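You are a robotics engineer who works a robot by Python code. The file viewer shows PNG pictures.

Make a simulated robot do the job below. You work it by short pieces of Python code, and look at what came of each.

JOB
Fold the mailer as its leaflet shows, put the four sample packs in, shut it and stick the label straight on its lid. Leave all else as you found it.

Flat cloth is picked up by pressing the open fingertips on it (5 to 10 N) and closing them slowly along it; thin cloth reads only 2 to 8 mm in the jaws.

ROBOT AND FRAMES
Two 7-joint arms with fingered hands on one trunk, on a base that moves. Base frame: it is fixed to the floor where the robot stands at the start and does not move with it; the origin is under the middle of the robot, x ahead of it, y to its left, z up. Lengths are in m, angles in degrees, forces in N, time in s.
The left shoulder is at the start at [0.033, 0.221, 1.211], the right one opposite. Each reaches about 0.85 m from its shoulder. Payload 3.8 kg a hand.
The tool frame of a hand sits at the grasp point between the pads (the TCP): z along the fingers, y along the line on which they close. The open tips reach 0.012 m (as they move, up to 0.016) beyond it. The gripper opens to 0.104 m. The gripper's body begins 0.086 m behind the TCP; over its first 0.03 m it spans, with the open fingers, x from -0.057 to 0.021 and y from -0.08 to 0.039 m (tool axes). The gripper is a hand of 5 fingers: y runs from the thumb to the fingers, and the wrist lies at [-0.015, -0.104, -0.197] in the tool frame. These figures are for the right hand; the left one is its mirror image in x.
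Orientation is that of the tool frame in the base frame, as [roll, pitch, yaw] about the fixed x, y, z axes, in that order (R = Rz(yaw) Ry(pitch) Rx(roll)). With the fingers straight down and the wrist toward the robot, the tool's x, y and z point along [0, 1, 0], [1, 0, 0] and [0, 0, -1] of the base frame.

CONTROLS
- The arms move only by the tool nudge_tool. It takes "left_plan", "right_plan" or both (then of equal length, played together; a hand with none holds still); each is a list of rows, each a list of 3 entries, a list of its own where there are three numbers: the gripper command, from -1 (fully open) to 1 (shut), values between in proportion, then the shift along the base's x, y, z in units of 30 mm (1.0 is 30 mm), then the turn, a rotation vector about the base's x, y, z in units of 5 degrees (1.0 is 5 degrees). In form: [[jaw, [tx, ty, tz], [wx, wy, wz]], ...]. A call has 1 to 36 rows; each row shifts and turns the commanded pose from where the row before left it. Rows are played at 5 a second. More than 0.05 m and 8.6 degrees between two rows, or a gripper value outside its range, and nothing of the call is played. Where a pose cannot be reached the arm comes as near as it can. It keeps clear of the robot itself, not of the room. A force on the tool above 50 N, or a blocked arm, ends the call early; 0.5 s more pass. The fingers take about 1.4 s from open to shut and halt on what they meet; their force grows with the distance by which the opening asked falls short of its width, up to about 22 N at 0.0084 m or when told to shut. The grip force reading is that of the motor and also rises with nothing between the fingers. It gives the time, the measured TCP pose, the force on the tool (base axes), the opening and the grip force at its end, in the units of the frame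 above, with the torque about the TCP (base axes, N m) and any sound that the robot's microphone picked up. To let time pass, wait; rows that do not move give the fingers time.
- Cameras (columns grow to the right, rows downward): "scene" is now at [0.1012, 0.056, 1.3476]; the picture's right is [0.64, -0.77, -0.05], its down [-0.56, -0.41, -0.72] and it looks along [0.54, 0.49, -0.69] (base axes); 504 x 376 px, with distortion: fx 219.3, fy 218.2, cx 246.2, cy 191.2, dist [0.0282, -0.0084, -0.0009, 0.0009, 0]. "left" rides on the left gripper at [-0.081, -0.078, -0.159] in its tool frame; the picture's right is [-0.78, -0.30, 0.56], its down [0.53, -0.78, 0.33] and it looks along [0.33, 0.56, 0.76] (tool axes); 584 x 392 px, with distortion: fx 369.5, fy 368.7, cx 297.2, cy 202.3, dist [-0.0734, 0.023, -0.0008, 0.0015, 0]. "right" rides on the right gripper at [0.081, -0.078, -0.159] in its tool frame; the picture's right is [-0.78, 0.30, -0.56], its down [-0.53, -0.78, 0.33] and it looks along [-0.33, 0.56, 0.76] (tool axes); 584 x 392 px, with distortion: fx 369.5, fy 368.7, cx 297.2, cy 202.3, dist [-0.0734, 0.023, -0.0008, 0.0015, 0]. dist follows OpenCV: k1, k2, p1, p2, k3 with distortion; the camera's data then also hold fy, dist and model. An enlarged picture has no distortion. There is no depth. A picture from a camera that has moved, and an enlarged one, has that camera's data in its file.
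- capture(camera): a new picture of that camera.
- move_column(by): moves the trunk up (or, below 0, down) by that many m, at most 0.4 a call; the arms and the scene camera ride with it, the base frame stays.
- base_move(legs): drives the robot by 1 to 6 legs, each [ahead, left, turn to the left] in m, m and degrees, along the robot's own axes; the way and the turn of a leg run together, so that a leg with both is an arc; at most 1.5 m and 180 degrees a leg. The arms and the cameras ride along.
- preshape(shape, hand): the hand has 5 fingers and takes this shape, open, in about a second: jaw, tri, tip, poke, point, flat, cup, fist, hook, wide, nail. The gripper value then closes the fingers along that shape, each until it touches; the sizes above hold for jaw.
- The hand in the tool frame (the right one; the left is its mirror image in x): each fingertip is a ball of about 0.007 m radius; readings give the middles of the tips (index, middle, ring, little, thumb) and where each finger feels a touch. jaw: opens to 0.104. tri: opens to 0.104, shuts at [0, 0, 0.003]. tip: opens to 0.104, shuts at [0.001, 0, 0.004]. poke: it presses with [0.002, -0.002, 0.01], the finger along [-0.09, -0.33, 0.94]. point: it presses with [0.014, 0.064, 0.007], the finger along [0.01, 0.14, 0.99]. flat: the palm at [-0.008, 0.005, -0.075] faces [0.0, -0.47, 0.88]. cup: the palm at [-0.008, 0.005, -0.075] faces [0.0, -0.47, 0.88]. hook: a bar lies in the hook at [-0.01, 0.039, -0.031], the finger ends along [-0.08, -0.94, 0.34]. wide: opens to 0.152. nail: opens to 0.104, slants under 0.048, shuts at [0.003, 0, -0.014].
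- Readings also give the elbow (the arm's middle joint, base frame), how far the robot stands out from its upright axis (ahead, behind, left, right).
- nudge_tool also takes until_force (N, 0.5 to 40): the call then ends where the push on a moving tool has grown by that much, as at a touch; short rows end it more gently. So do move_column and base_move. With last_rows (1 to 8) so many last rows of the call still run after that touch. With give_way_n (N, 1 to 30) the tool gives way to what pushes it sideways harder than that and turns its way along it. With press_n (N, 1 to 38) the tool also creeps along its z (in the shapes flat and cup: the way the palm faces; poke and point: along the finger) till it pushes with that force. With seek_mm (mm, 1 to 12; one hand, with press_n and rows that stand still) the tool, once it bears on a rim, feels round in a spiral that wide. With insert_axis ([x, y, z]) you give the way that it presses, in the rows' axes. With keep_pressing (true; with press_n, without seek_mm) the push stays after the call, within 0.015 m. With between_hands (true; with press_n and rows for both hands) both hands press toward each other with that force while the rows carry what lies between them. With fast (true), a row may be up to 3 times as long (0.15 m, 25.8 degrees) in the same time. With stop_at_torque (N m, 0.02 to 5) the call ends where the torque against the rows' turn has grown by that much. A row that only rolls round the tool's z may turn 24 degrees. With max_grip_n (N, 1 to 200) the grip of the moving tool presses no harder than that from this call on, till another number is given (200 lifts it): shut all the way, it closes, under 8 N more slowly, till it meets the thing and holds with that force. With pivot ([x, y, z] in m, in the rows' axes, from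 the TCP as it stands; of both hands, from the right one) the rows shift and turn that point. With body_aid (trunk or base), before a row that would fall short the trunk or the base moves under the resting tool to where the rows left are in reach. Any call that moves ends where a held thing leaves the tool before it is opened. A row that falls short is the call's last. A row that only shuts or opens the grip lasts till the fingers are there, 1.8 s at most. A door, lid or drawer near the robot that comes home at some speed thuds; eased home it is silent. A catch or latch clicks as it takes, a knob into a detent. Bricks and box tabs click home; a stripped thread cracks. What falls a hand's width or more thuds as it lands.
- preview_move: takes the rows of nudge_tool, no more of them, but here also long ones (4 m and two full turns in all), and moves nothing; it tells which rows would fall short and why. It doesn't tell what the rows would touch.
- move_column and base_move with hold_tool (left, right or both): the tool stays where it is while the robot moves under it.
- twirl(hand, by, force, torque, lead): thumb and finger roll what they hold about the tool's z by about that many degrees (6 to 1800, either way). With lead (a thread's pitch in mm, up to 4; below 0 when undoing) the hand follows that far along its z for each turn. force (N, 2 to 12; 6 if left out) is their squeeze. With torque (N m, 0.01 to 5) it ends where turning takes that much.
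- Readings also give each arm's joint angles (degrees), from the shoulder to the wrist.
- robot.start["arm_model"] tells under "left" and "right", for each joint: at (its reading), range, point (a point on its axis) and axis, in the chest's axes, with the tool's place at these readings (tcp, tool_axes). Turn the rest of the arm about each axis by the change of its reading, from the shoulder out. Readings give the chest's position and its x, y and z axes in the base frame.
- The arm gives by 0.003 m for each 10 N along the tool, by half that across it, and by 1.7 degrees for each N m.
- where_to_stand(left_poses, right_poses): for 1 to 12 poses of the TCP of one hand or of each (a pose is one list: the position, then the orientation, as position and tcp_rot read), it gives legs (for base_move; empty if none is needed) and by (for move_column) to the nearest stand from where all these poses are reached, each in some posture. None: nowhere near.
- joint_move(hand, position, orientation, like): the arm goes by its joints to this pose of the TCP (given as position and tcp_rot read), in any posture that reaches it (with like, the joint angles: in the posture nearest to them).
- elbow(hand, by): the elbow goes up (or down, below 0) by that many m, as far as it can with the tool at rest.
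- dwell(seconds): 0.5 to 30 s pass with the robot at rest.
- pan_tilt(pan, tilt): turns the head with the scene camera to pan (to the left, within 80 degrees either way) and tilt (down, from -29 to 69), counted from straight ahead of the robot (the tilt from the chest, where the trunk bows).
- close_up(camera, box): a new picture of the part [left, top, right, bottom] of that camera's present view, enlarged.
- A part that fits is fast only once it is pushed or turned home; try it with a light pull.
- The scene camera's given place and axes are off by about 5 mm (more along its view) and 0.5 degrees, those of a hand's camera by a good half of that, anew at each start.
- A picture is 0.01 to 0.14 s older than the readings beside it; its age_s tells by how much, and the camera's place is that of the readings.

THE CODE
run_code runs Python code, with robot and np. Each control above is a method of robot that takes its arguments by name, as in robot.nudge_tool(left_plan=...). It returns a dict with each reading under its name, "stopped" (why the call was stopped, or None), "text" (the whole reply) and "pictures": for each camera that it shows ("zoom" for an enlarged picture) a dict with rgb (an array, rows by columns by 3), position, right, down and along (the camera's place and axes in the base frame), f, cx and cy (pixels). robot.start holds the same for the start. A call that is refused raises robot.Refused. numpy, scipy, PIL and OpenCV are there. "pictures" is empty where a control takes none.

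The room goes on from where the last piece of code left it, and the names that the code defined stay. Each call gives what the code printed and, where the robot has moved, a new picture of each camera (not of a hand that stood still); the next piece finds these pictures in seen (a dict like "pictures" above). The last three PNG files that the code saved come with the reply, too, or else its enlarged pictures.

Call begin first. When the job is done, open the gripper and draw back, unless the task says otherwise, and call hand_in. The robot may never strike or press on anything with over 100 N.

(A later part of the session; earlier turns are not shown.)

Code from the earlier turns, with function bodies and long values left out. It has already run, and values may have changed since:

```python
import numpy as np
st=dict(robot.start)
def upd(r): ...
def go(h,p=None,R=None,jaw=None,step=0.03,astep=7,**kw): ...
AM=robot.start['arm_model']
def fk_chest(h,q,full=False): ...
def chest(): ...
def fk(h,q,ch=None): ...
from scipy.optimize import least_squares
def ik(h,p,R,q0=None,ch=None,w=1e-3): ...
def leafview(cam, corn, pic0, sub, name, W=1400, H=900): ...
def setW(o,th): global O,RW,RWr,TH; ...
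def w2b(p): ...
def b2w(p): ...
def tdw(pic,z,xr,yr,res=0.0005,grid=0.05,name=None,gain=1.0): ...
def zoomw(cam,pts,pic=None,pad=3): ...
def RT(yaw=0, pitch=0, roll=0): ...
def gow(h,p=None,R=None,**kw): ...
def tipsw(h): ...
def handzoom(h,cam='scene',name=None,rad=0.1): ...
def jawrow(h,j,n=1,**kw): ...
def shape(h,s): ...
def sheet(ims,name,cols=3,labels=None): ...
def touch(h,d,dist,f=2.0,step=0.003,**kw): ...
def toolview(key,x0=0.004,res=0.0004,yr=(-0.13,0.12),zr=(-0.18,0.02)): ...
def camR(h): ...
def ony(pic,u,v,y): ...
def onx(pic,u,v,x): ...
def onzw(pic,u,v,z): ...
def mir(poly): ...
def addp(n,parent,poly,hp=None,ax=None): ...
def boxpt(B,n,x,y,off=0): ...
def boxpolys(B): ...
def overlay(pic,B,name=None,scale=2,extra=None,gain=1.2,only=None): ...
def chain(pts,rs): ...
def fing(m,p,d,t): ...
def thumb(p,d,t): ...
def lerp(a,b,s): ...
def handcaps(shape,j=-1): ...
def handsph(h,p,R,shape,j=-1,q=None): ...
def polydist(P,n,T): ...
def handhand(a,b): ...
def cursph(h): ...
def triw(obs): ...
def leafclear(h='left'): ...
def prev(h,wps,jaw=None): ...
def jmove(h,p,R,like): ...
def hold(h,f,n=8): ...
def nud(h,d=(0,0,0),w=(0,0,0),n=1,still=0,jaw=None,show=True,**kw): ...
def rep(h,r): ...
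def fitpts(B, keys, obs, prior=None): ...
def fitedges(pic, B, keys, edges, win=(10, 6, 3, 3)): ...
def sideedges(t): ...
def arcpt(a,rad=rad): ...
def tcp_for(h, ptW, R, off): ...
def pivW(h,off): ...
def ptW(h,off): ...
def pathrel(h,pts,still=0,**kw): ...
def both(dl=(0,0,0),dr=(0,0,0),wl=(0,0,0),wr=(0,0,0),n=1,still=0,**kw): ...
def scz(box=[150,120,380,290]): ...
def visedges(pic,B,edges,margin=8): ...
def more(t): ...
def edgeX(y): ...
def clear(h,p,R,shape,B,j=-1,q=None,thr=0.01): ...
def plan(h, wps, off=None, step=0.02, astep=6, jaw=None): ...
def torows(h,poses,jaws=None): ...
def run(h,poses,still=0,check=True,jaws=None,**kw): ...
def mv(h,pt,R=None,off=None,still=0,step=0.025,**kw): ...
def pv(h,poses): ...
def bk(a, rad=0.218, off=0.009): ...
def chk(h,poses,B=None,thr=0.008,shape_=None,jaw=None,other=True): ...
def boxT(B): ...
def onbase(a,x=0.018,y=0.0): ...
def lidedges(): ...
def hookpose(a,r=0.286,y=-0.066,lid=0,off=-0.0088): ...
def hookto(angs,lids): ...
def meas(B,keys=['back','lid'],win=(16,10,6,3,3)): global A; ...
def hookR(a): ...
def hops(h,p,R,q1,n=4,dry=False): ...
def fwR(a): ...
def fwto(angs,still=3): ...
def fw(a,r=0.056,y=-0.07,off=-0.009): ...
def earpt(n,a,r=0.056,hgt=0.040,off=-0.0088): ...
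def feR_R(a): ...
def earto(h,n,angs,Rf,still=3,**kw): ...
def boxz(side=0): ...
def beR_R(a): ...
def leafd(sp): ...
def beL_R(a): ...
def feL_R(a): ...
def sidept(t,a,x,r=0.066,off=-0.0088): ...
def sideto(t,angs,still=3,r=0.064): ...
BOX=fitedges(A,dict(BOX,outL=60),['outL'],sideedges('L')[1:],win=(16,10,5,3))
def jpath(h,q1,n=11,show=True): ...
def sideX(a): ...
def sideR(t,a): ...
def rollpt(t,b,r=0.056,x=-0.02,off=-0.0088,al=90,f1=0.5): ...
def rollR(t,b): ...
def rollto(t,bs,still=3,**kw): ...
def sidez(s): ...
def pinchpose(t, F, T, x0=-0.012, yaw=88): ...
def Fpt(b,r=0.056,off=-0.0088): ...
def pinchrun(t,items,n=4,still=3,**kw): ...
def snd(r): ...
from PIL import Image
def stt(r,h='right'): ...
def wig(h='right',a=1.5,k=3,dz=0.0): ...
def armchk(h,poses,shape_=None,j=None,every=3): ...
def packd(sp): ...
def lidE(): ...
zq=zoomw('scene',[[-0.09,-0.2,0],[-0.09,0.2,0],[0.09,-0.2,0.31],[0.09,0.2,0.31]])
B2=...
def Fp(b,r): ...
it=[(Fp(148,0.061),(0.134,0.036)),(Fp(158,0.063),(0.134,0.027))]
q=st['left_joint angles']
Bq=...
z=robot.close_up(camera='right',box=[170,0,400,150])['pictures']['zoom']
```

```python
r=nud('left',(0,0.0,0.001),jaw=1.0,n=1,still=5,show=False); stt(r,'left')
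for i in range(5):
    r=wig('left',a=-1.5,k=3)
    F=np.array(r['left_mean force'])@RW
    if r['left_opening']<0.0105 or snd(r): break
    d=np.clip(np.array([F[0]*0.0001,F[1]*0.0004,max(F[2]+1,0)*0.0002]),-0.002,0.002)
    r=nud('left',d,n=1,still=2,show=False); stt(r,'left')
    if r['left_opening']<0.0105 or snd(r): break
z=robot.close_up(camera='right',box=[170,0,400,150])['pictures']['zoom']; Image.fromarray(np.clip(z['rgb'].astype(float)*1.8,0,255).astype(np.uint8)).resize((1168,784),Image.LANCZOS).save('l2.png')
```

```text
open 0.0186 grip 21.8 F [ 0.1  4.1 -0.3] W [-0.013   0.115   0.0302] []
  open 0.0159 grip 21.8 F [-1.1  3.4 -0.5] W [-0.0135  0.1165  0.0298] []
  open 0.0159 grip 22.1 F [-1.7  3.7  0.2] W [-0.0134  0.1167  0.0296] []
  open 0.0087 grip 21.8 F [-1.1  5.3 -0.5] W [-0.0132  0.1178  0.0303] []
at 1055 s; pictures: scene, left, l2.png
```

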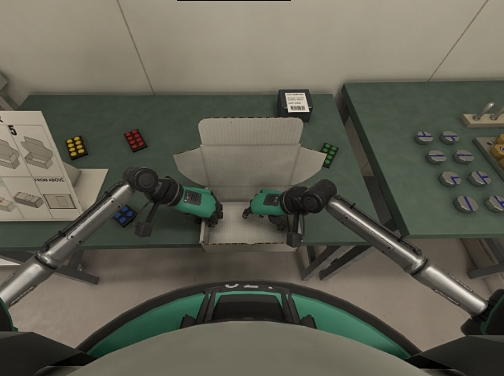

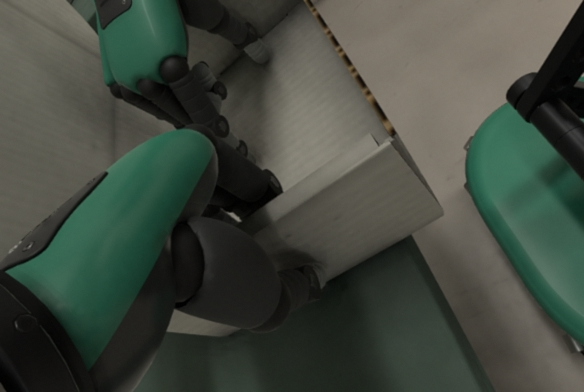

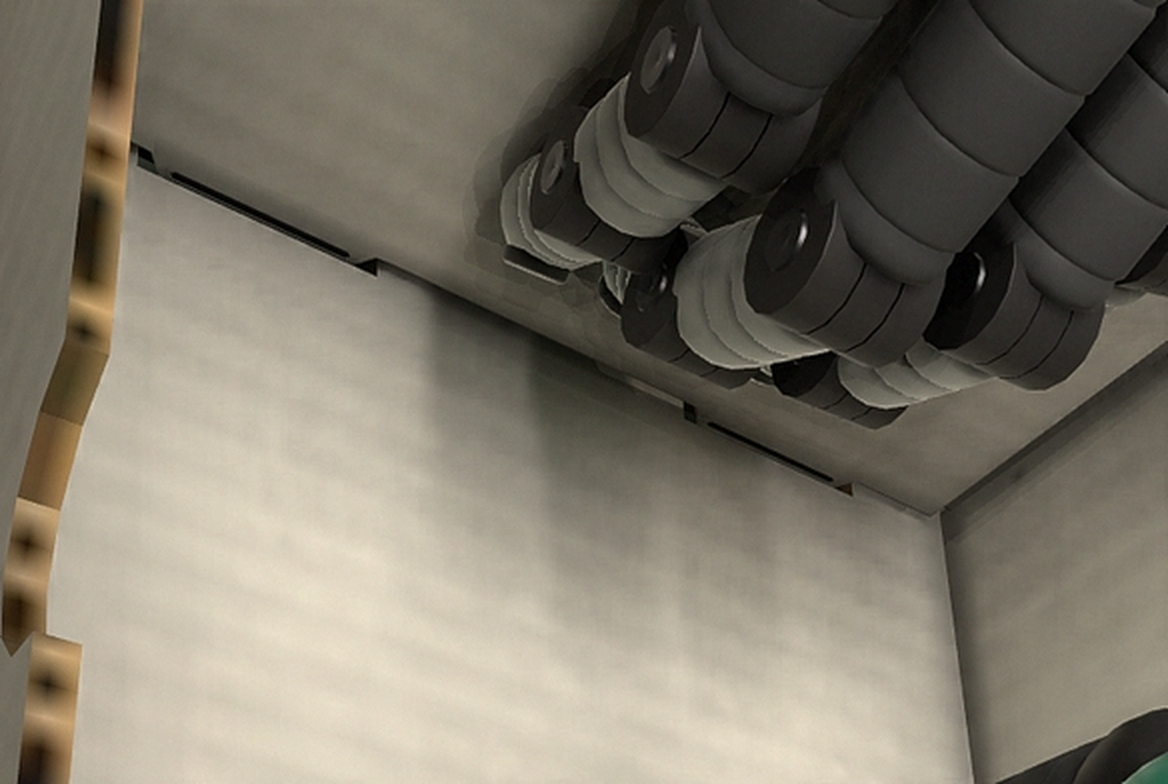

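```python
r=nud('left',(0,0.0015,0),n=2,still=2,show=False); stt(r,'left')
r=nud('left',(0,0,-0.002),n=2,still=2,show=False); stt(r,'left')
for j in (0.8,0.6):
    r=nud('left',jaw=j,n=1,still=3,show=False); stt(r,'left')
z=robot.close_up(camera='right',box=[170,0,400,150])['pictures']['zoom']; Image.fromarray(np.clip(z['rgb'].astype(float)*1.8,0,255).astype(np.uint8)).resize((1168,784),Image.LANCZOS).save('l2.png')
```

```text
open 0.0086 grip 22.1 F [0.9 2.4 0.5] W [-0.0124  0.1182  0.0308] []
  open 0.0087 grip 22.0 F [-0.8  4.5  0.8] W [-0.0123  0.118   0.0304] []
  open 0.0101 grip 0.2 F [-0.1  0.   0.1] W [-0.0118  0.1182  0.0309] ['heard: click, click']
  open 0.0218 grip 0.1 F [ 0.1 -1.  -0.7] W [-0.0119  0.1186  0.0307] []
at 1063 s; pictures: scene, left, l2.png
```

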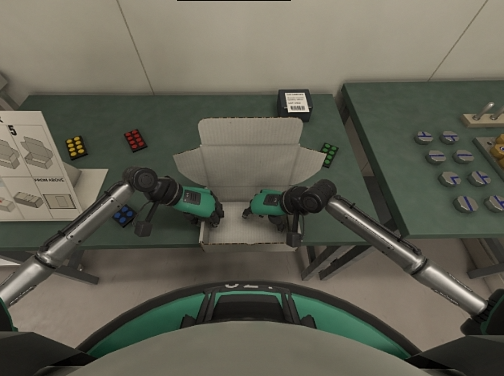

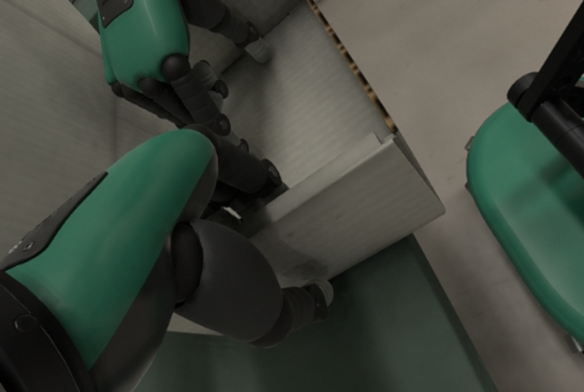

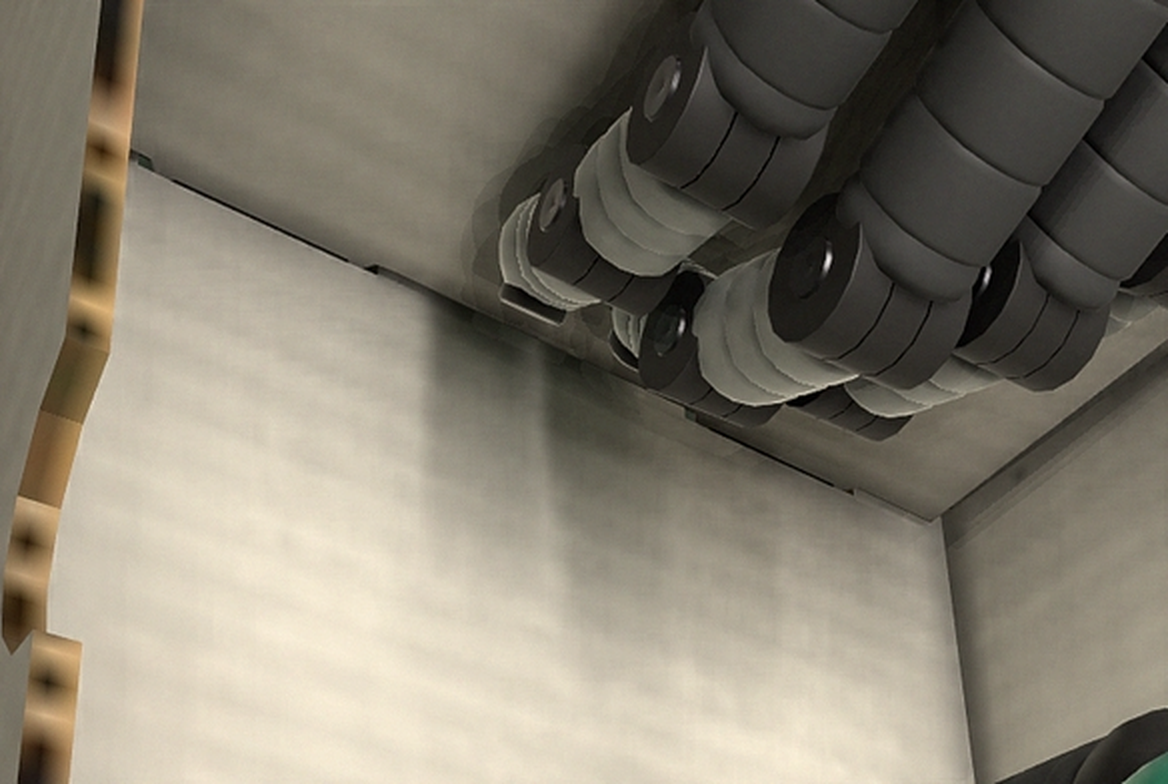

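```python
BOX.update(outL=90,strL=90,inL=90,feL=90,beL=90,feR=90,beR=90)
r=nud('left',jaw=0.2,n=1,still=1,show=False)
r=mv('left',(-0.012,0.119,0.12),RT(-88,0))
r=nud('right',(0,0,0.05),n=3,still=0)
r=jawrow('right',0.5)
pr_=plan('right',[((-0.01,-0.04,0.115),RT(68,0)),((-0.03,-0.24,0.14),RT(60,5))]); chk('right',pr_,thr=0.015); r=run('right',pr_,still=1)
pl_=plan('left',[((-0.03,0.22,0.13),RT(-70,5))]); chk('left',pl_,thr=0.015); armchk('left',pl_); r=run('left',pl_,still=1)
```

```text
left W [-0.0153  0.1178  0.1182] F [0.2 0.2 0.1] idx [-0.0206  0.0893  0.1149] th [-0.016   0.1453  0.1149] touch [] 
   q [9.8, 41.5, -25.1, 120.7, 69.8, -79.3, -48.1]
right W [-0.0026 -0.0384  0.0549] F [0.  0.5 0.6] idx [0.0176 0.0121 0.0516] th [-0.0253 -0.0938  0.0522] touch [] 
chk 15 {} other hand (63.2, [8.0, 26.0, -80.0], [11.0, 44.0, -33.0], 0)
right W [-0.0312 -0.2387  0.139 ] F [0.2 0.5 0.3] idx [-0.0217 -0.2224  0.1369] th [-0.0407 -0.257   0.134 ] touch [] 
   q [-39.1, 67.7, 18.7, 129.6, 88.3, -48.6, -41.8]
chk 6 {} other hand (293.1, [11.0, 44.0, -33.0], [6.0, 24.0, -36.0], 0)
0 [-0.016  0.133  0.121] [  6.  44. -21. 122.  72. -77. -48.] 0.0002 leaf 0.246
3 [-0.025  0.185  0.126] [ -9.  50.  -5. 126.  77. -71. -49.] 0.0004 leaf 0.219
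5 [-0.03  0.22  0.13] [-20.  50.   7. 127.  80. -69. -50.] 0.0004 leaf 0.205
min leaf 0.205 max err 0.0004
left W [-0.0313  0.2219  0.1303] F [-1.1 -0.2  0.1] idx [-0.0273  0.193   0.1297] th [-0.0406  0.2473  0.1246] touch [] 
   q [-21.5, 52.7, 6.5, 127.5, 81.5, -65.6, -49.3]
at 1076 s; pictures: scene, right, left
```

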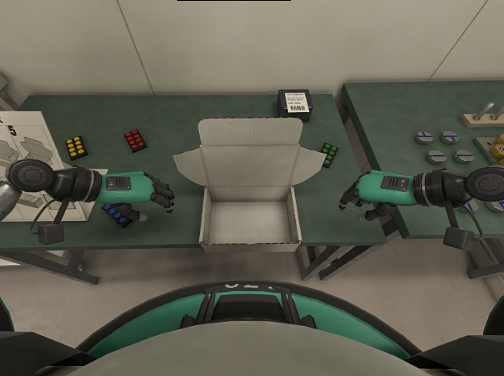

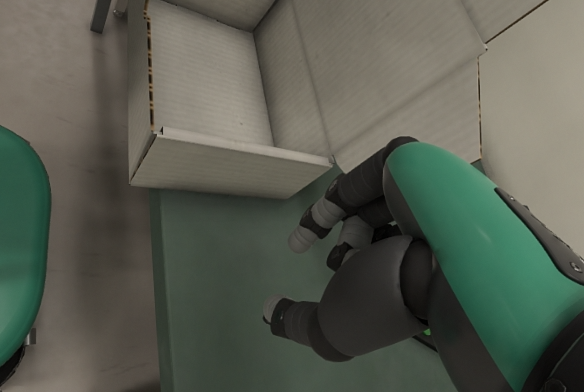

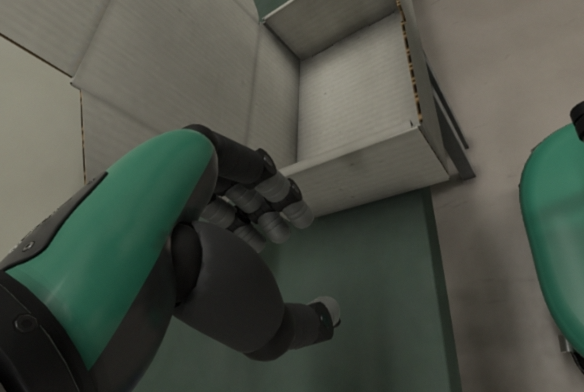

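```python
zp=boxz(0); overlay(zp,None,'a.png')
sc=robot.capture(camera='scene')['pictures']['scene']
PK0={'blue':(0.04,0.385),'red':(0.34,0.41),'yellow':(0.30,0.62),'green':(0.27,-0.28)}
ims=[];ZP={}
for k,(x,y) in PK0.items():
    z=zoomw('scene',[[x-0.08,y-0.08,0],[x+0.08,y+0.08,0],[x-0.08,y+0.08,0.02],[x+0.08,y-0.08,0.02]],sc); ZP[k]=z
    ims.append(np.clip(z['rgb']*1.6,0,255).astype(np.uint8))
Image.fromarray(np.vstack([np.hstack(ims[:2]),np.hstack(ims[2:])])).save('b.png'); print(ims[0].shape)
```

```text
(376, 504, 3)
at 1076 s; pictures: a.png, b.png
```

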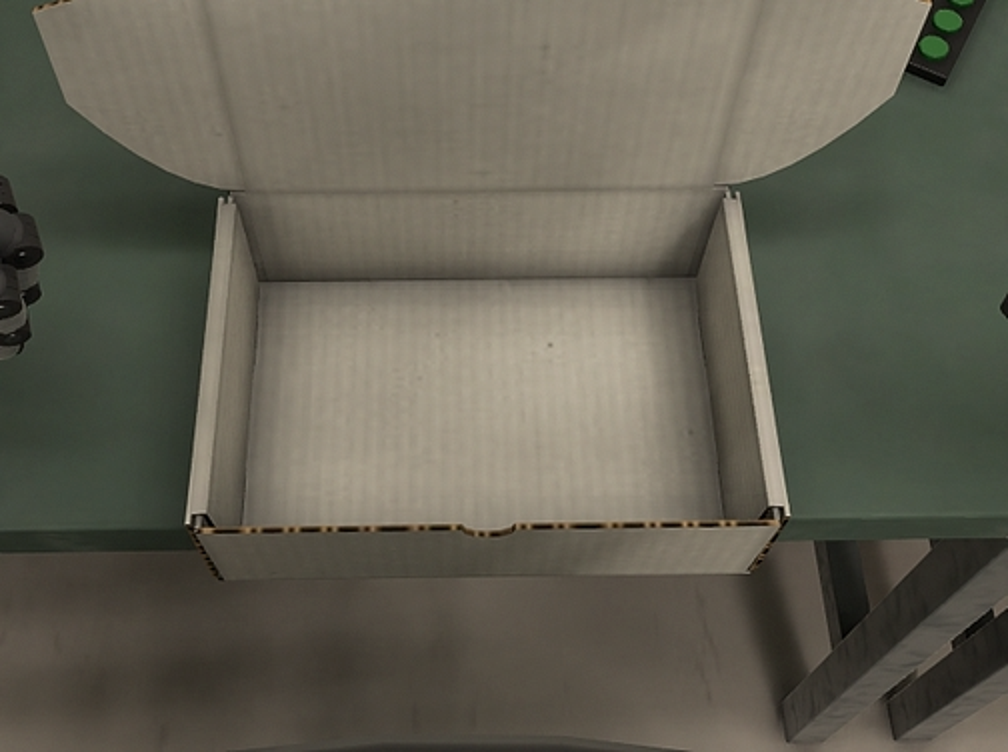

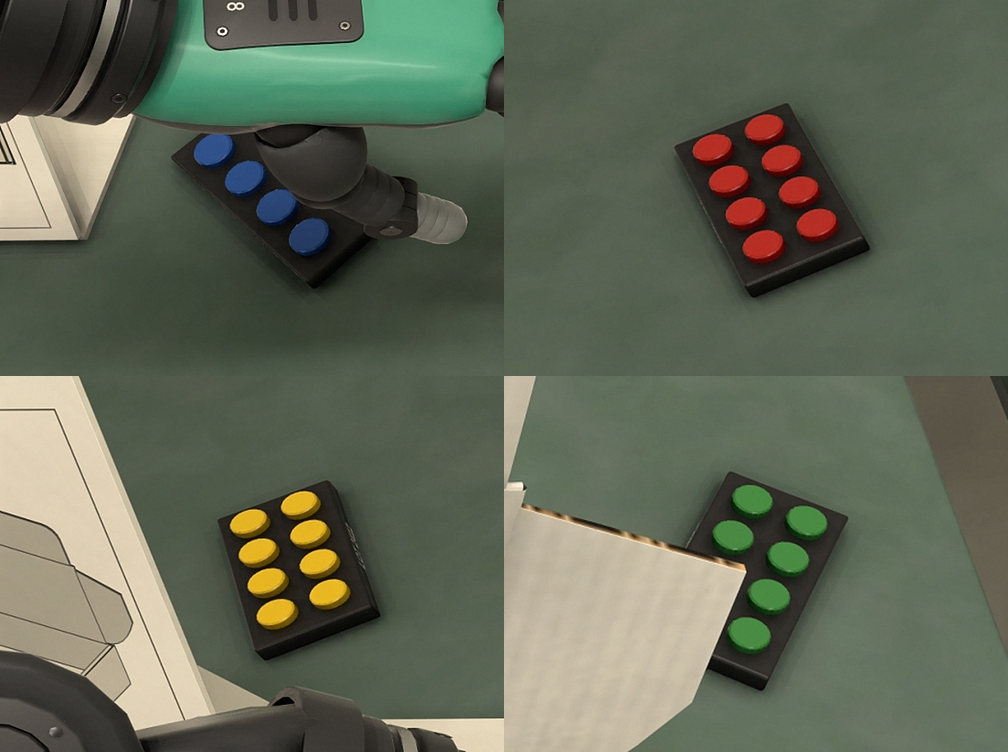

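```python
ims=[]
for k,(x,y) in PK0.items():
    ims.append(np.array(tdw(ZP[k],0.012,(x-0.08,x+0.08),(y-0.08,y+0.08),res=0.0004,grid=0.02,gain=1.7))[:400,:400])
Image.fromarray(np.vstack([np.hstack(ims[:2]),np.hstack(ims[2:])])).save('b.png')
z=zoomw('scene',[[0.29,0.36,0],[0.39,0.46,0],[0.29,0.46,0.02],[0.39,0.36,0.02]],sc); overlay(z,None,'a.png',gain=2.0); ZR=z
```

```text
at 1076 s; pictures: b.png, a.png
```

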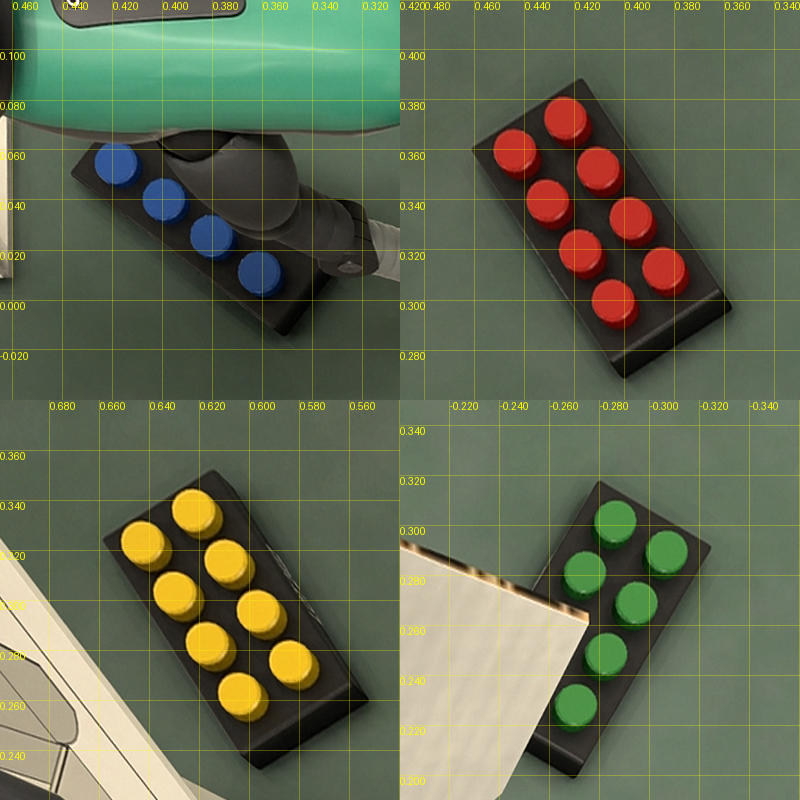

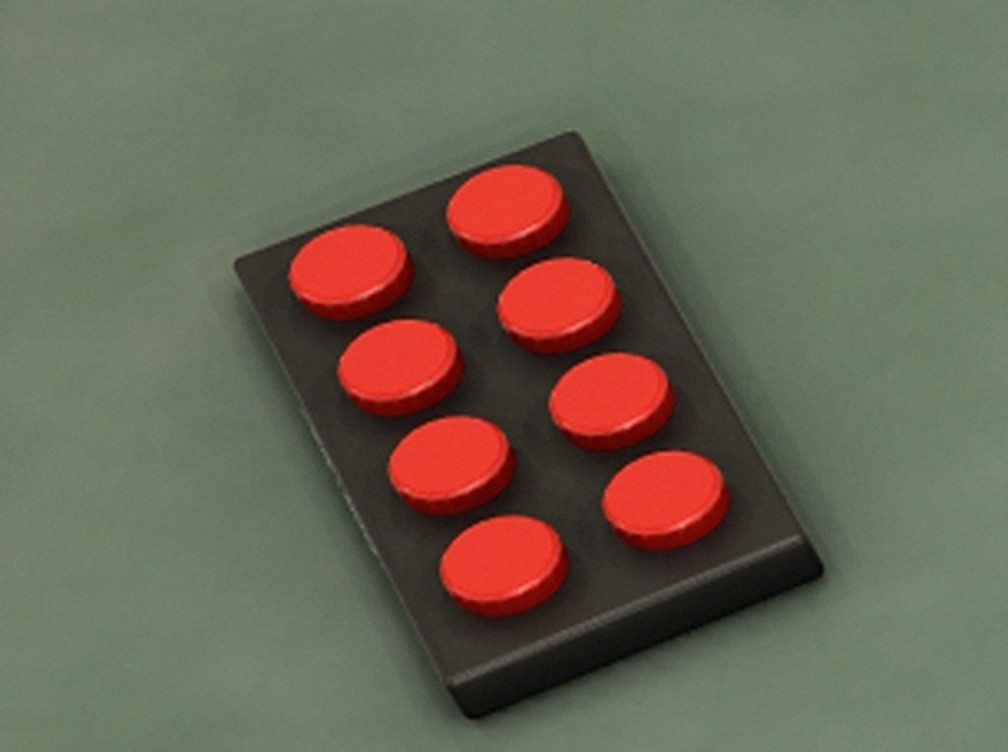

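```python
from scipy import ndimage as ndi
def capmask(im,k):
    im=im.astype(float); r,g,b=im[...,0],im[...,1],im[...,2]
    return {'red':(r>1.8*g)&(r>1.8*b)&(r>50),'blue':(b>1.35*r)&(b>1.15*g)&(b>35),'yellow':(r>1.9*b)&(g>1.6*b)&(r>80),'green':(g>1.55*r)&(g>1.5*b)&(g>45)}[k]
def fitpack(pic,k,c0,a0,z=0.012,show=None):
    res=0.0004; im=np.array(tdw(pic,z,(c0[0]-0.09,c0[0]+0.09),(c0[1]-0.09,c0[1]+0.09),res=res,grid=0))
    m=ndi.binary_opening(capmask(im,k),iterations=2); m=ndi.binary_fill_holes(m); L,n=ndi.label(m); P=[]
    ar=ndi.sum(m,L,range(1,n+1))
    for i in range(n):
        if ar[i]>0.8*np.percentile(ar,75) and ar[i]*res*res>1.2e-4:
            v,u=ndi.center_of_mass(L==i+1); P.append([c0[0]+0.09-v*res,c0[1]+0.09-u*res])
    P=np.array(P); G=np.array([[a,b] for a in(-1.5,-.5,.5,1.5) for b in(-.5,.5)])*0.024
    def f(v):
        a=np.radians(v[2]); Q=G@np.array([[np.cos(a),np.sin(a)],[-np.sin(a),np.cos(a)]])*v[3]+v[:2]
        d=P[:,None]-Q[None]; i=np.linalg.norm(d,axis=2).argmin(1); return d[np.arange(len(P)),i].ravel()*1000
    s=least_squares(f,[c0[0],c0[1],a0,1.0],x_scale=[.001,.001,1,.01])
    print(k,'n',len(P),'c',s.x[:2].round(4),'ang',round(s.x[2],1),'scale',round(s.x[3],3),'rms',np.sqrt(np.mean(s.fun**2)).round(2)); return s.x[:3]
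PK={}
for k,c,a in (('red',(0.3315,0.411),33),('yellow',(0.296,0.6085),33),('green',(0.261,-0.276),-31),('blue',(0.042,0.383),53)):
    PK[k]=fitpack(ZP[k],k,c,a)
for h,k,yaw in (('left','blue',PK['blue'][2]-90),('right','green',PK['green'][2]+90)):
    for z in (0.10,0.012):
        p=np.array([*PK[k][:2],z]); R=RT(yaw,2); q,e,ea=ik(h,w2b(p),R,q0=st[h+'_joint angles']); sp=handsph(h,p,R,'jaw',-0.5,q)
        print(h,k,z,np.round(q),round(e,4),round(ea,1),'leaf',round(leafd(sp),3),clear(h,p,R,'jaw',BOX,-0.5,q,0.03))
```

```text
red n 8 c [0.336  0.4142] ang 33.1 scale 1.005 rms 0.19
yellow n 8 c [0.2993 0.6135] ang 32.6 scale 0.999 rms 0.09
green n 6 c [ 0.2647 -0.2781] ang -30.6 scale 0.99 rms 0.07
blue n 4 c [0.0425 0.3829] ang 52.7 scale 0.999 rms 0.05
left blue 0.1 [-21.  51.  17. 107.  77. -60. -40.] 0.0002 0.0 leaf 0.054 {}
left blue 0.012 [-16.  46.   6.  95.  76. -52. -50.] 0.001 0.0 leaf 0.033 {'table': (0.1, (0, -47, 2))}
right green 0.1 [ 51.  24. -18.  43.  66. -75. -71.] 0.0108 0.0 leaf 0.72 {}
right green 0.012 [ 59.  16. -15.  11.  65. -62. -92.] 2.2861 2.0 leaf 0.731 {'table': (0.1, (0, -47, 2))}
at 1076 s; pictures: none, as the robot has not moved
```

```python
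yb=PK['blue'][2]-90
pl_=plan('left',[((0.02,0.33,0.12),RT(yb,2)),((0.04,0.38,0.085),RT(yb,2))]); armchk('left',pl_,j=-0.6); r=run('left',pl_,still=1,jaws=[-0.6]*len(pl_))
pl=robot.capture(camera='left')['pictures']['left']
c=fitpack(pl,'blue',PK['blue'][:2],53,z=0.0135)
tdw(pl,0.010,(-0.05,0.13),(0.29,0.48),res=0.0003,grid=0.02,gain=1.6,name='a.png'); print(tipsw('left'),leafclear())
```

```text
0 [-0.024  0.237  0.129] [-23.  52.   9. 126.  81. -65. -48.] 0.0001 leaf 0.196
3 [-0.002  0.284  0.124] [-26.  50.  15. 123.  76. -63. -40.] 0.0001 leaf 0.163
6 [0.02 0.33 0.12] [-26.  49.  19. 120.  70. -61. -30.] 0.0001 leaf 0.114
9 [0.035 0.368 0.094] [-22.  49.  17. 110.  74. -59. -39.] 0.0002 leaf 0.069
10 [0.04  0.38  0.085] [-20.  49.  16. 106.  76. -59. -42.] 0.0002 leaf 0.054
min leaf 0.054 max err 0.0002
left W [0.0396 0.3795 0.0847] F [ 0.7 -0.1 -0.5] idx [0.074  0.345  0.0819] th [0.0005 0.4107 0.0799] touch [] 
   q [-20.9, 49.9, 15.4, 106.8, 76.2, -58.4, -41.4]
blue n 7 c [0.0378 0.3785] ang 52.8 scale 0.998 rms 0.07
[[0.074  0.345  0.0819]
 [0.0853 0.3584 0.0826]
 [0.0943 0.3708 0.0856]
 [0.1016 0.3852 0.1002]
 [0.0005 0.4107 0.0799]] 0.055
at 1079 s; pictures: scene, left, a.png
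```

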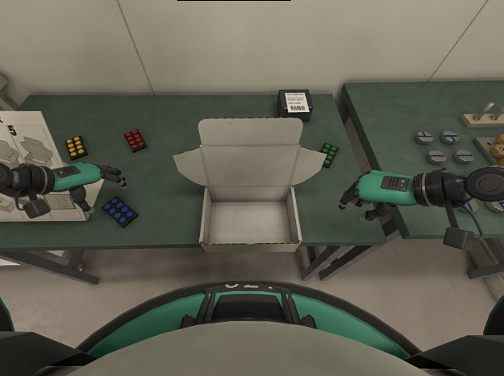

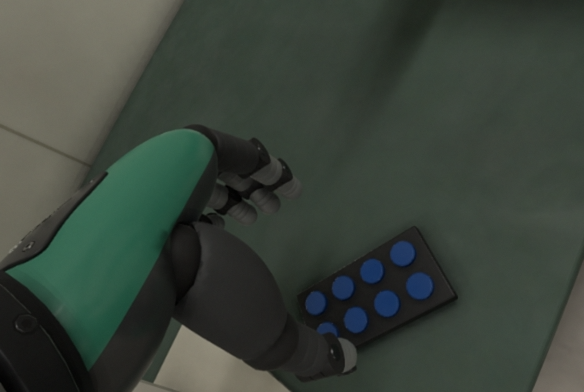

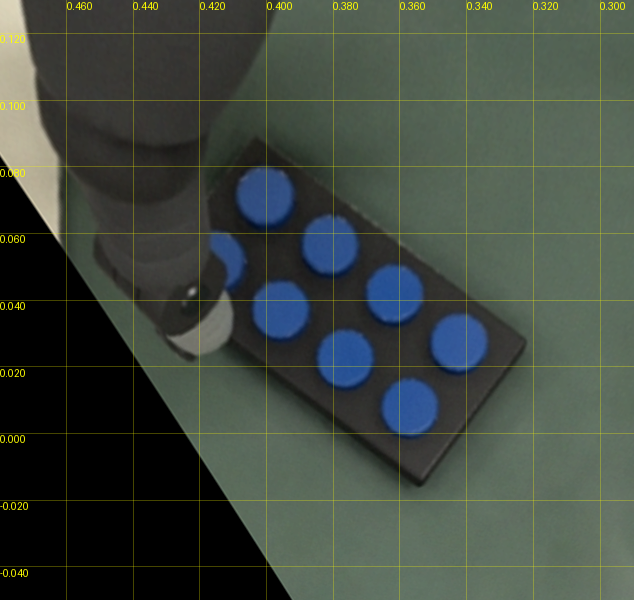

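```python
def grab(h,c,yaw,pitch=1.0,roll=0,j0=-0.35,f=10,lift=0.06):
    R=RT(yaw,pitch,roll); p=np.array([c[0],c[1],0.0])
    ps=plan(h,[(p+[0,0,0.05],R),(p+[0,0,0.02],R)],step=0.015); r=run(h,ps,still=2,jaws=[j0]*len(ps))
    e=p-ptW(h,[0,0,0]); e[2]=0; r=nud(h,e,n=1,still=1,show=False)
    r=touch(h,(0,0,-1),0.014,f=2.0,step=0.002)
    r=nud(h,(0,0,0.0012),n=1,still=1,show=False); print(tipsw(h)[:,2])
    r=nud(h,jaw=0.1,n=1,still=1,show=False,max_grip_n=f); stt(r,h)
    r=nud(h,jaw=1.0,n=1,still=3,show=False,max_grip_n=f); stt(r,h); print(r.get(h+'_touch'))
    if lift:
        r=nud(h,(0,0,0.012),n=3,still=1,show=False); stt(r,h)
        r=nud(h,(0,0,lift-0.012),n=4,still=3,show=False); stt(r,h); print(r[h+'_mean force'],r['stopped'])
    return r
r=grab('left',c,c[2]-90)
```

```text
left W [0.0375 0.3775 0.0197] F [ 0.4 -1.1 -0.1] idx [0.0668 0.3473 0.0167] th [0.0036 0.4035 0.016 ] touch [] 
    left_mean force: [0.03, -0.01, -0.18]
   q [-17.5, 46.0, 7.7, 98.6, 73.6, -52.9, -47.1]
touch stopped in row 6 (left hand): the force on the tool changed by as much as was asked; the commanded pose now lies on the row's line, as far along as the tool got W [0.0396 0.3783 0.0119] F [ 0.4508 -0.2383  1.    ] tips [0.0689 0.3479 0.0089]
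[0.0096 0.0097 0.0134 0.0261 0.0089]
  open 0.0486 grip 7.1 F [-0.6 -0.7 -0.3] W [0.0395 0.3799 0.0125] []
  open 0.0484 grip 10.1 F [ 0.3 -0.2  0.4] W [0.0395 0.3799 0.0126] []
[[-0.0057, 0.0275, 0.0034], [0.0111, 0.0259, 0.0045], [0.0272, 0.0263, 0.0014], None, [-0.0005, -0.0269, 0.0029]]
  open 0.0484 grip 9.9 F [ 0.5  0.6 -0.7] W [0.0389 0.3784 0.0246] []
  open 0.0484 grip 10.6 F [ 0.1 -0.3  0.1] W [0.0368 0.3777 0.0735] []
[0.16, -0.18, -0.19] None
at 1089 s; pictures: scene, left
```

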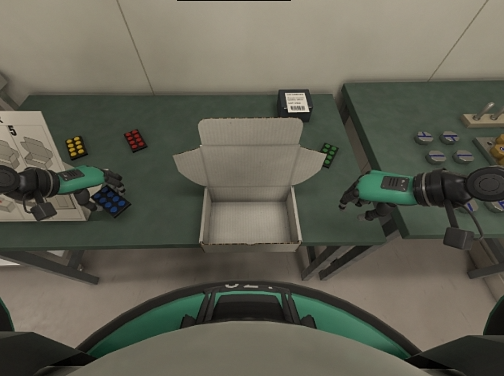

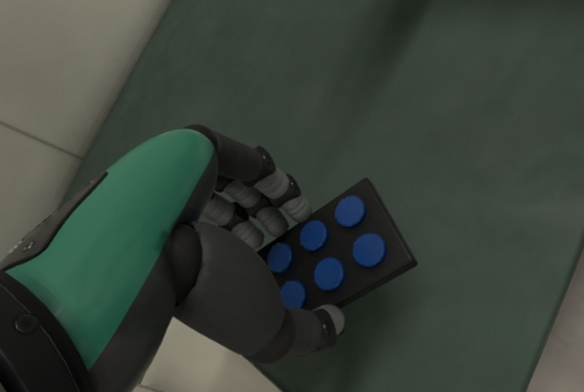

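```python
zq=zoomw('scene',[[-0.09,-0.2,0],[-0.09,0.2,0],[0.09,-0.2,0.31],[0.09,0.2,0.31]])
FRE=[('front',(-.1555,-.11),(-.1555,-0.02)),('front',(-.1555,.11),(-.1555,0.02))]
B2=fitedges(zq,BOX,['x','y','yaw','lid'],lidE()+FRE); BOX.update(B2)
tp=np.array([BOX['x']+0.006,BOX['y']+0.038,0])
Rp=RT(-90+BOX['yaw'],1)
pl_=plan('left',[((0.02,0.33,0.125),RT(-50,1)),((0.0,0.2,0.125),RT(-85,1)),(tp+[0,0,0.125],Rp),(tp+[0,0,0.03],Rp)]); chk('left',pl_,thr=0.02,jaw=0.1); armchk('left',pl_,j=0.1,every=5)
```

```text
{'x': -0.0006, 'y': -0.004, 'yaw': 0.6704, 'lid': -1.8868} n 134 med 0.47
chk 25 {'base': (15.9, (0, -31, 3), 24), 'table': (18.9, (0, -31, 3), 24)} other hand (194.0, [11.0, 46.0, -34.0], [-11.0, 31.0, -30.0], 19)
0 [0.033 0.366 0.086] [-21.  51.  15. 109.  76. -59. -42.] 0.0001 leaf 0.071
5 [0.014 0.293 0.125] [-16.  55.   8. 117.  82. -67. -48.] 0.0002 leaf 0.144
10 [0.    0.2   0.125] [  3.  51. -13. 117.  82. -77. -57.] 0.0002 leaf 0.187
15 [0.003 0.108 0.125] [ 14.  40. -26. 118.  71. -80. -48.] 0.0001 leaf 0.254
20 [0.005 0.034 0.106] [ 19.  29. -37. 112.  62. -79. -44.] 0.0001 leaf 0.277
24 [0.005 0.034 0.03 ] [ 15.  28. -39. 103.  60. -70. -53.] 0.0001 leaf 0.272
min leaf 0.071 max err 0.0003
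at 1089 s; pictures: 900_zoom.png
```

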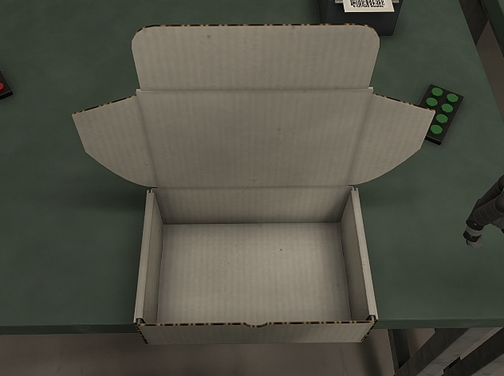

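```python
r=run('left',pl_,still=2); stt(r,'left')
def putdown(h,dist=0.022,jopen=-0.12,up=0.10):
    r=touch(h,(0,0,-1),dist,f=1.5,step=0.002)
    r=nud(h,jaw=jopen,n=1,still=2,show=False); stt(r,h)
    r=nud(h,(0,0,0.02),n=3,still=0,show=False)
    r=nud(h,(0,0,up-0.02),n=4,still=1,show=False); stt(r,h); return r
r=putdown('left')
```

```text
left W [0.006  0.036  0.0284] F [-0.6  0.3 -0.6] idx [0.0006 0.0035 0.0244] th [0.006  0.0691 0.0253] touch [[0.0003, 0.0087, 0.0247], [0.0175, 0.0106, 0.0251], [0.0333, 0.01, 0.0283], None, [0.0055, 0.063, 0.0253]] 
    left_mean force: [0.13, -0.03, -1.16]
   q [16.0, 28.7, -40.4, 102.9, 59.6, -69.3, -51.8]
  open 0.0484 grip 9.8 F [-0.6  0.3 -0.6] W [0.006  0.036  0.0284] []
touch stopped in row 9 (left hand): the force on the tool changed by as much as was asked; the commanded pose now lies on the row's line, as far along as the tool got W [0.008  0.0356 0.0163] F [ 0.0466  0.5078 -0.1   ] tips [0.0024 0.0049 0.0124]
  open 0.0588 grip 0.1 F [0.3 0.1 0.3] W [0.0082 0.0356 0.0163] []
  open 0.0585 grip 0.0 F [ 0.1 -0.1  0.5] W [0.0079 0.0356 0.1163] []
at 1100 s; pictures: scene, left
```

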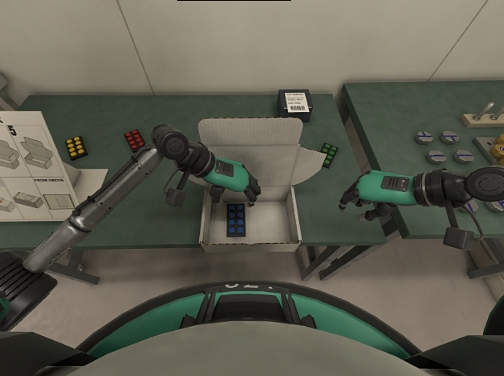

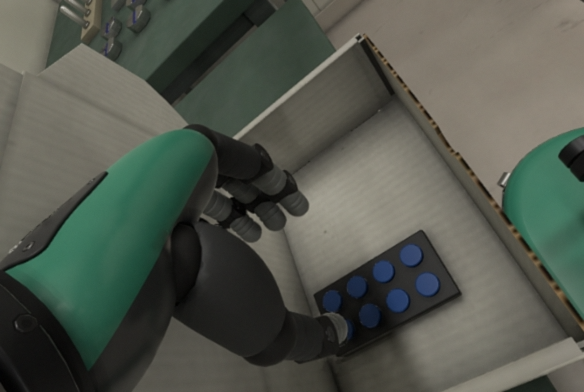

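```python
pl_=plan('left',[((-0.01,0.24,0.15),RT(-70,5))]); chk('left',pl_,thr=0.02); r=run('left',pl_,still=0)
def P6(p,R): return w2b(np.array(p,float)).tolist()+R.as_euler('xyz',degrees=True).tolist()
g=PK['green']; yg=g[2]+90
ps=[P6([g[0]-0.003,g[1]+0.002,z],RT(yg,1)) for z in (0.01,0.11)]
print(robot.where_to_stand(right_poses=ps)['text'])
print(b2w(np.array([*st['robot x, y, heading'][:2],0.8])), st['chest position'])
```

```text
chk 11 {} other hand (212.2, [11.0, 49.0, -35.0], [-11.0, 31.0, -30.0], 0)
left W [-0.011   0.2398  0.1516] F [ 0.1 -0.2 -0.7] idx [-0.0048  0.2039  0.151 ] th [-0.0235  0.2744  0.1448] touch [] 
   q [-16.4, 56.1, 7.0, 123.7, 87.7, -68.0, -51.1]
legs: []
by: -0.3
[-0.3441  0.0079  0.    ] [0.0549, 0.2982, 1.278]
at 1103 s; pictures: scene, left
```

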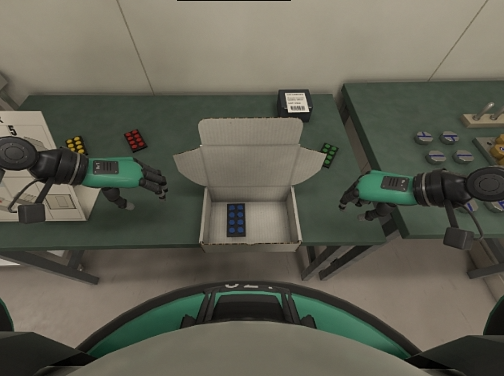

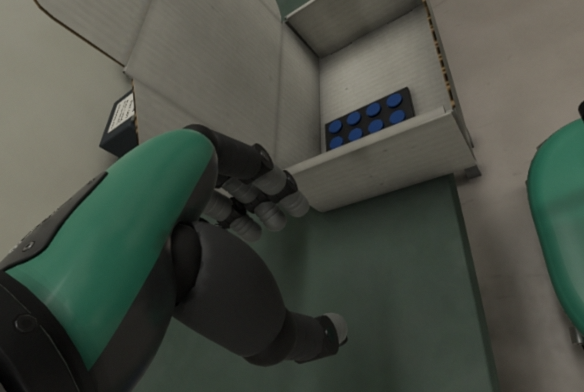

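```python
r=upd(robot.move_column(by=-0.10,hold_tool='both')); print(r['stopped'],r['chest position'],r['chest axes'],r['stands out'],r['left_joint angles'],r['right_joint angles'],ptW('left',[0,0,0]),ptW('right',[0,0,0]))
r=shape('right','jaw')
gc=g[:2]+[-0.005,0.002]
pr_=plan('right',[((0.05,-0.30,0.13),RT(yg,1)),((gc[0],gc[1],0.085),RT(yg,1))]); chk('right',pr_,thr=0.03); armchk('right',pr_); pv('right',pr_)
q,e,ea=ik('right',w2b(np.array([*gc,0.012])),RT(yg,1),q0=[30,25,-10,60,66,-75,-71]); print(q,e)
```

```text
None [0.0804, 0.3049, 1.1764] [[0.9524, 0.2823, -0.1147], [-0.2842, 0.9588, 0.0], [0.11, 0.0326, 0.9934]] [0.398, 0.388, 0.558, 0.563] [-14.0, 59.8, 25.1, 134.5, 97.0, -77.5, -39.3] [-39.2, 61.4, 43.6, 141.0, 95.4, -65.9, -33.8] [-0.0108  0.2405  0.1521] [-0.0318 -0.2385  0.1407]
chk 17 {} other hand (383.7, [6.0, 59.0, 3.0], [11.0, 49.0, -35.0], 0)
0 [-0.017 -0.249  0.136] [-38.  64.  42. 138.  96. -65. -35.] 0.0002 leaf 0.66
3 [ 0.023 -0.279  0.133] [-34.  73.  38. 127. 101. -63. -39.] 0.0002 leaf 0.688
6 [ 0.069 -0.298  0.126] [-33.  87.  33. 116. 110. -55. -44.] 0.0007 leaf 0.705
9 [ 0.126 -0.291  0.114] [-45. 105.  35. 104. 127. -43. -53.] 0.0006 leaf 0.702
12 [ 0.183 -0.285  0.101] [-57. 118.  43.  91. 138. -41. -61.] 0.0004 leaf 0.703
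15 [ 0.241 -0.278  0.089] [-66. 130.  46.  74. 150. -43. -69.] 0.0009 leaf 0.708
16 [ 0.26  -0.276  0.085] [-66. 136.  41.  67. 161. -44. -75.] 0.0017 leaf 0.71
min leaf 0.66 max err 0.0017
17 every row is in reach
[ 46.3412  26.4537 -11.6424  60.0223  61.8474 -80.5443 -63.7367] 0.0003697454866628216
at 1106 s; pictures: scene, right
```

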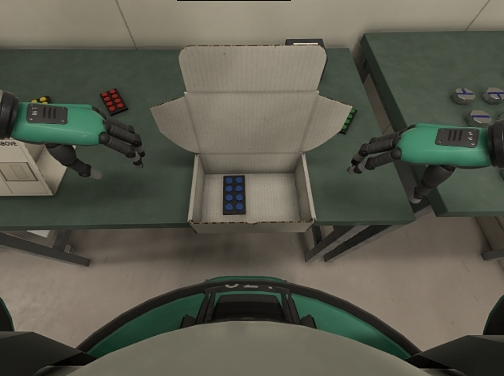

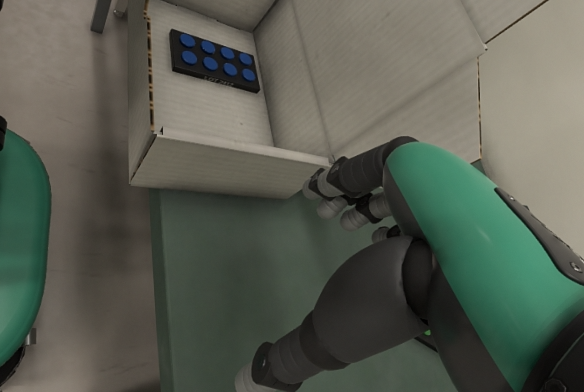

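```python
ph=np.array([*gc,0.10]); q,e,ea=ik('right',w2b(ph),RT(yg,1),q0=[35,45,-10,65,70,-72,-60]); print(np.round(q),e,ea)
m=jpath('right',q)
q0=np.array(st['right_joint angles'])
print([b2w(fk('right',q0+(q-q0)*s)[2][3]).round(2).tolist() for s in (0,.25,.5,.75,1)]); print(AM['right']['range'])
```

```text
[ 52.  34. -19.  68.  70. -85. -54.] 0.0005090620580161021 0.0008230965664702091
0.0 [-0.03   -0.2379  0.1401] leaf 0.651 box 0.053 minz 0.125 other 0.373
0.1 [ 0.0052 -0.2707  0.1336] leaf 0.682 box 0.049 minz 0.117 other 0.408
0.2 [ 0.0365 -0.2975  0.1246] leaf 0.709 box 0.061 minz 0.107 other 0.440
0.3 [ 0.0656 -0.3168  0.1136] leaf 0.730 box 0.081 minz 0.095 other 0.466
0.4 [ 0.0941 -0.3277  0.1018] leaf 0.743 box 0.102 minz 0.082 other 0.485
0.5 [ 0.1227 -0.3304  0.0909] leaf 0.748 box 0.118 minz 0.071 other 0.496
0.6 [ 0.1516 -0.3259  0.0826] leaf 0.747 box 0.131 minz 0.063 other 0.501
0.7 [ 0.1804 -0.3158  0.0784] leaf 0.740 box 0.138 minz 0.060 other 0.501
0.8 [ 0.2085 -0.3025  0.0795] leaf 0.730 box 0.128 minz 0.062 other 0.498
0.9 [ 0.2351 -0.2884  0.0865] leaf 0.718 box 0.119 minz 0.072 other 0.495
1.0 [ 0.2597 -0.2761  0.1   ] leaf 0.708 box 0.119 minz 0.089 other 0.493
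min leaf/box/z/other [0.651 0.049 0.06  0.373]
[[-0.37, -0.48, 0.27], [-0.34, -0.46, 0.22], [-0.27, -0.44, 0.18], [-0.19, -0.4, 0.18], [-0.1, -0.37, 0.22]]
[[-66.0, 170.0], [-23.0, 147.0], [-147.0, 147.0], [2.0, 144.0], [-164.0, 164.0], [-115.0, 115.0], [-172.0, 172.0]]
at 1106 s; pictures: none, as the robot has not moved
```

```python
r=jmove('right',ph,RT(yg,1),q)
r=nud('right',(0,0,-0.015),jaw=-0.6,n=2,still=2)
pr=robot.capture(camera='right')['pictures']['right']
c=fitpack(pr,'green',gc,g[2],z=0.016)
tdw(pr,0.012,(0.17,0.35),(-0.37,-0.19),res=0.0003,grid=0.02,gain=1.6,name='a.png')
```

```text
right W [ 0.2607 -0.277   0.1001] q [52.7, 32.8, -17.6, 67.3, 68.7, -86.1, -54.0] None
right W [ 0.2597 -0.2758  0.0854] F [ 0.1 -0.3 -1. ] idx [ 0.2804 -0.2313  0.0797] th [ 0.2345 -0.3183  0.0818] touch [] 
    right_mean force: [0.04, -0.21, -0.09]
green n 7 c [ 0.2631 -0.2766] ang -30.5 scale 0.967 rms 0.1
at 1111 s; pictures: scene, right, a.png
```

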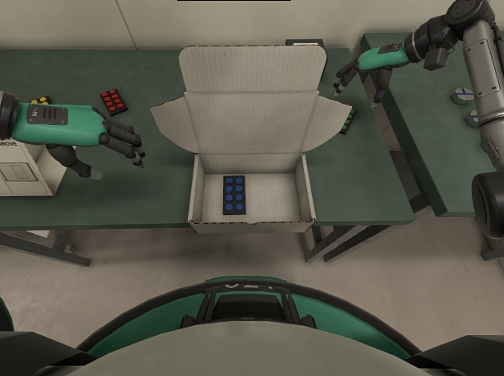

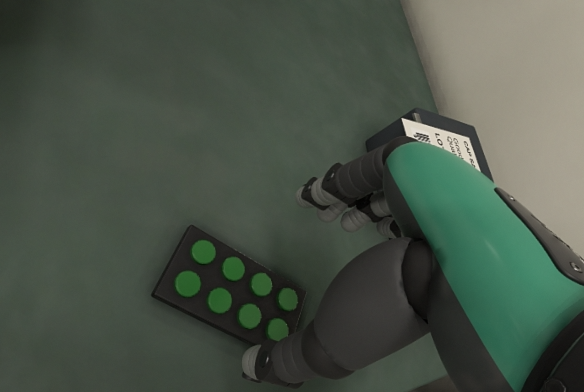

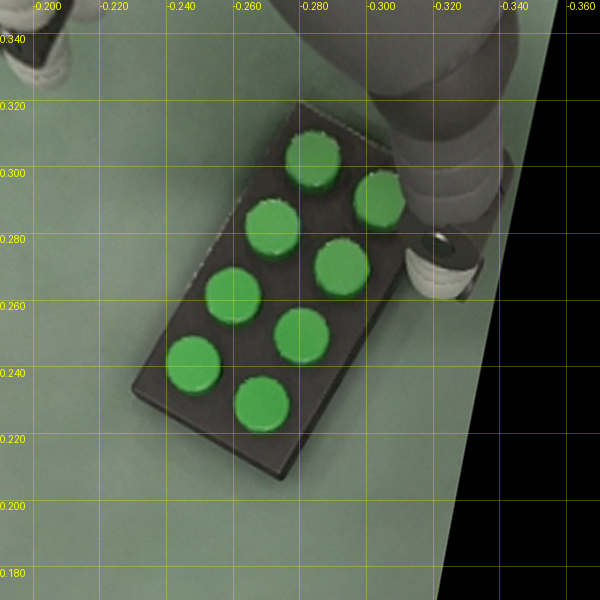

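```python
r=grab('right',(0.263,-0.277),c[2]+90,pitch=2.5,lift=0.10)
print(st['right_joint angles'])
```

```text
right W [ 0.262  -0.2781  0.0208] F [1.2 0.5 0.2] idx [ 0.2784 -0.2384  0.019 ] th [ 0.2418 -0.3145  0.0154] touch [] 
    right_mean force: [0.17, -0.1, -0.35]
   q [47.9, 30.2, -17.2, 59.7, 68.8, -77.9, -63.2]
touch stopped in row 5 (right hand): the force on the tool changed by as much as was asked; the commanded pose now lies on the row's line, as far along as the tool got W [ 0.2641 -0.2773  0.0133] F [-0.0959  0.0285 -0.9   ] tips [ 0.2801 -0.2379  0.011 ]
[0.0128 0.0128 0.0178 0.029  0.0103]
  open 0.0475 grip 5.0 F [ 0.1  0.5 -0.5] W [ 0.2639 -0.2759  0.0152] []
  open 0.047 grip 9.8 F [-0.2 -0.6 -0.6] W [ 0.2638 -0.2761  0.0152] []
[[0.0064, 0.025, 0.0039], [-0.0114, 0.0251, 0.0037], [-0.0267, 0.0253, 0.0026], None, [-0.0002, -0.0295, 0.0037]]
  open 0.047 grip 10.2 F [ 0.2 -0.4 -0.1] W [ 0.2642 -0.2752  0.0282] []
  open 0.047 grip 10.2 F [ 0.2  0.  -0.1] W [ 0.2644 -0.2766  0.1146] []
[-0.56, -0.09, -0.07] None
[53.4, 32.7, -16.3, 67.3, 69.2, -86.7, -54.3]
at 1121 s; pictures: scene, right
```

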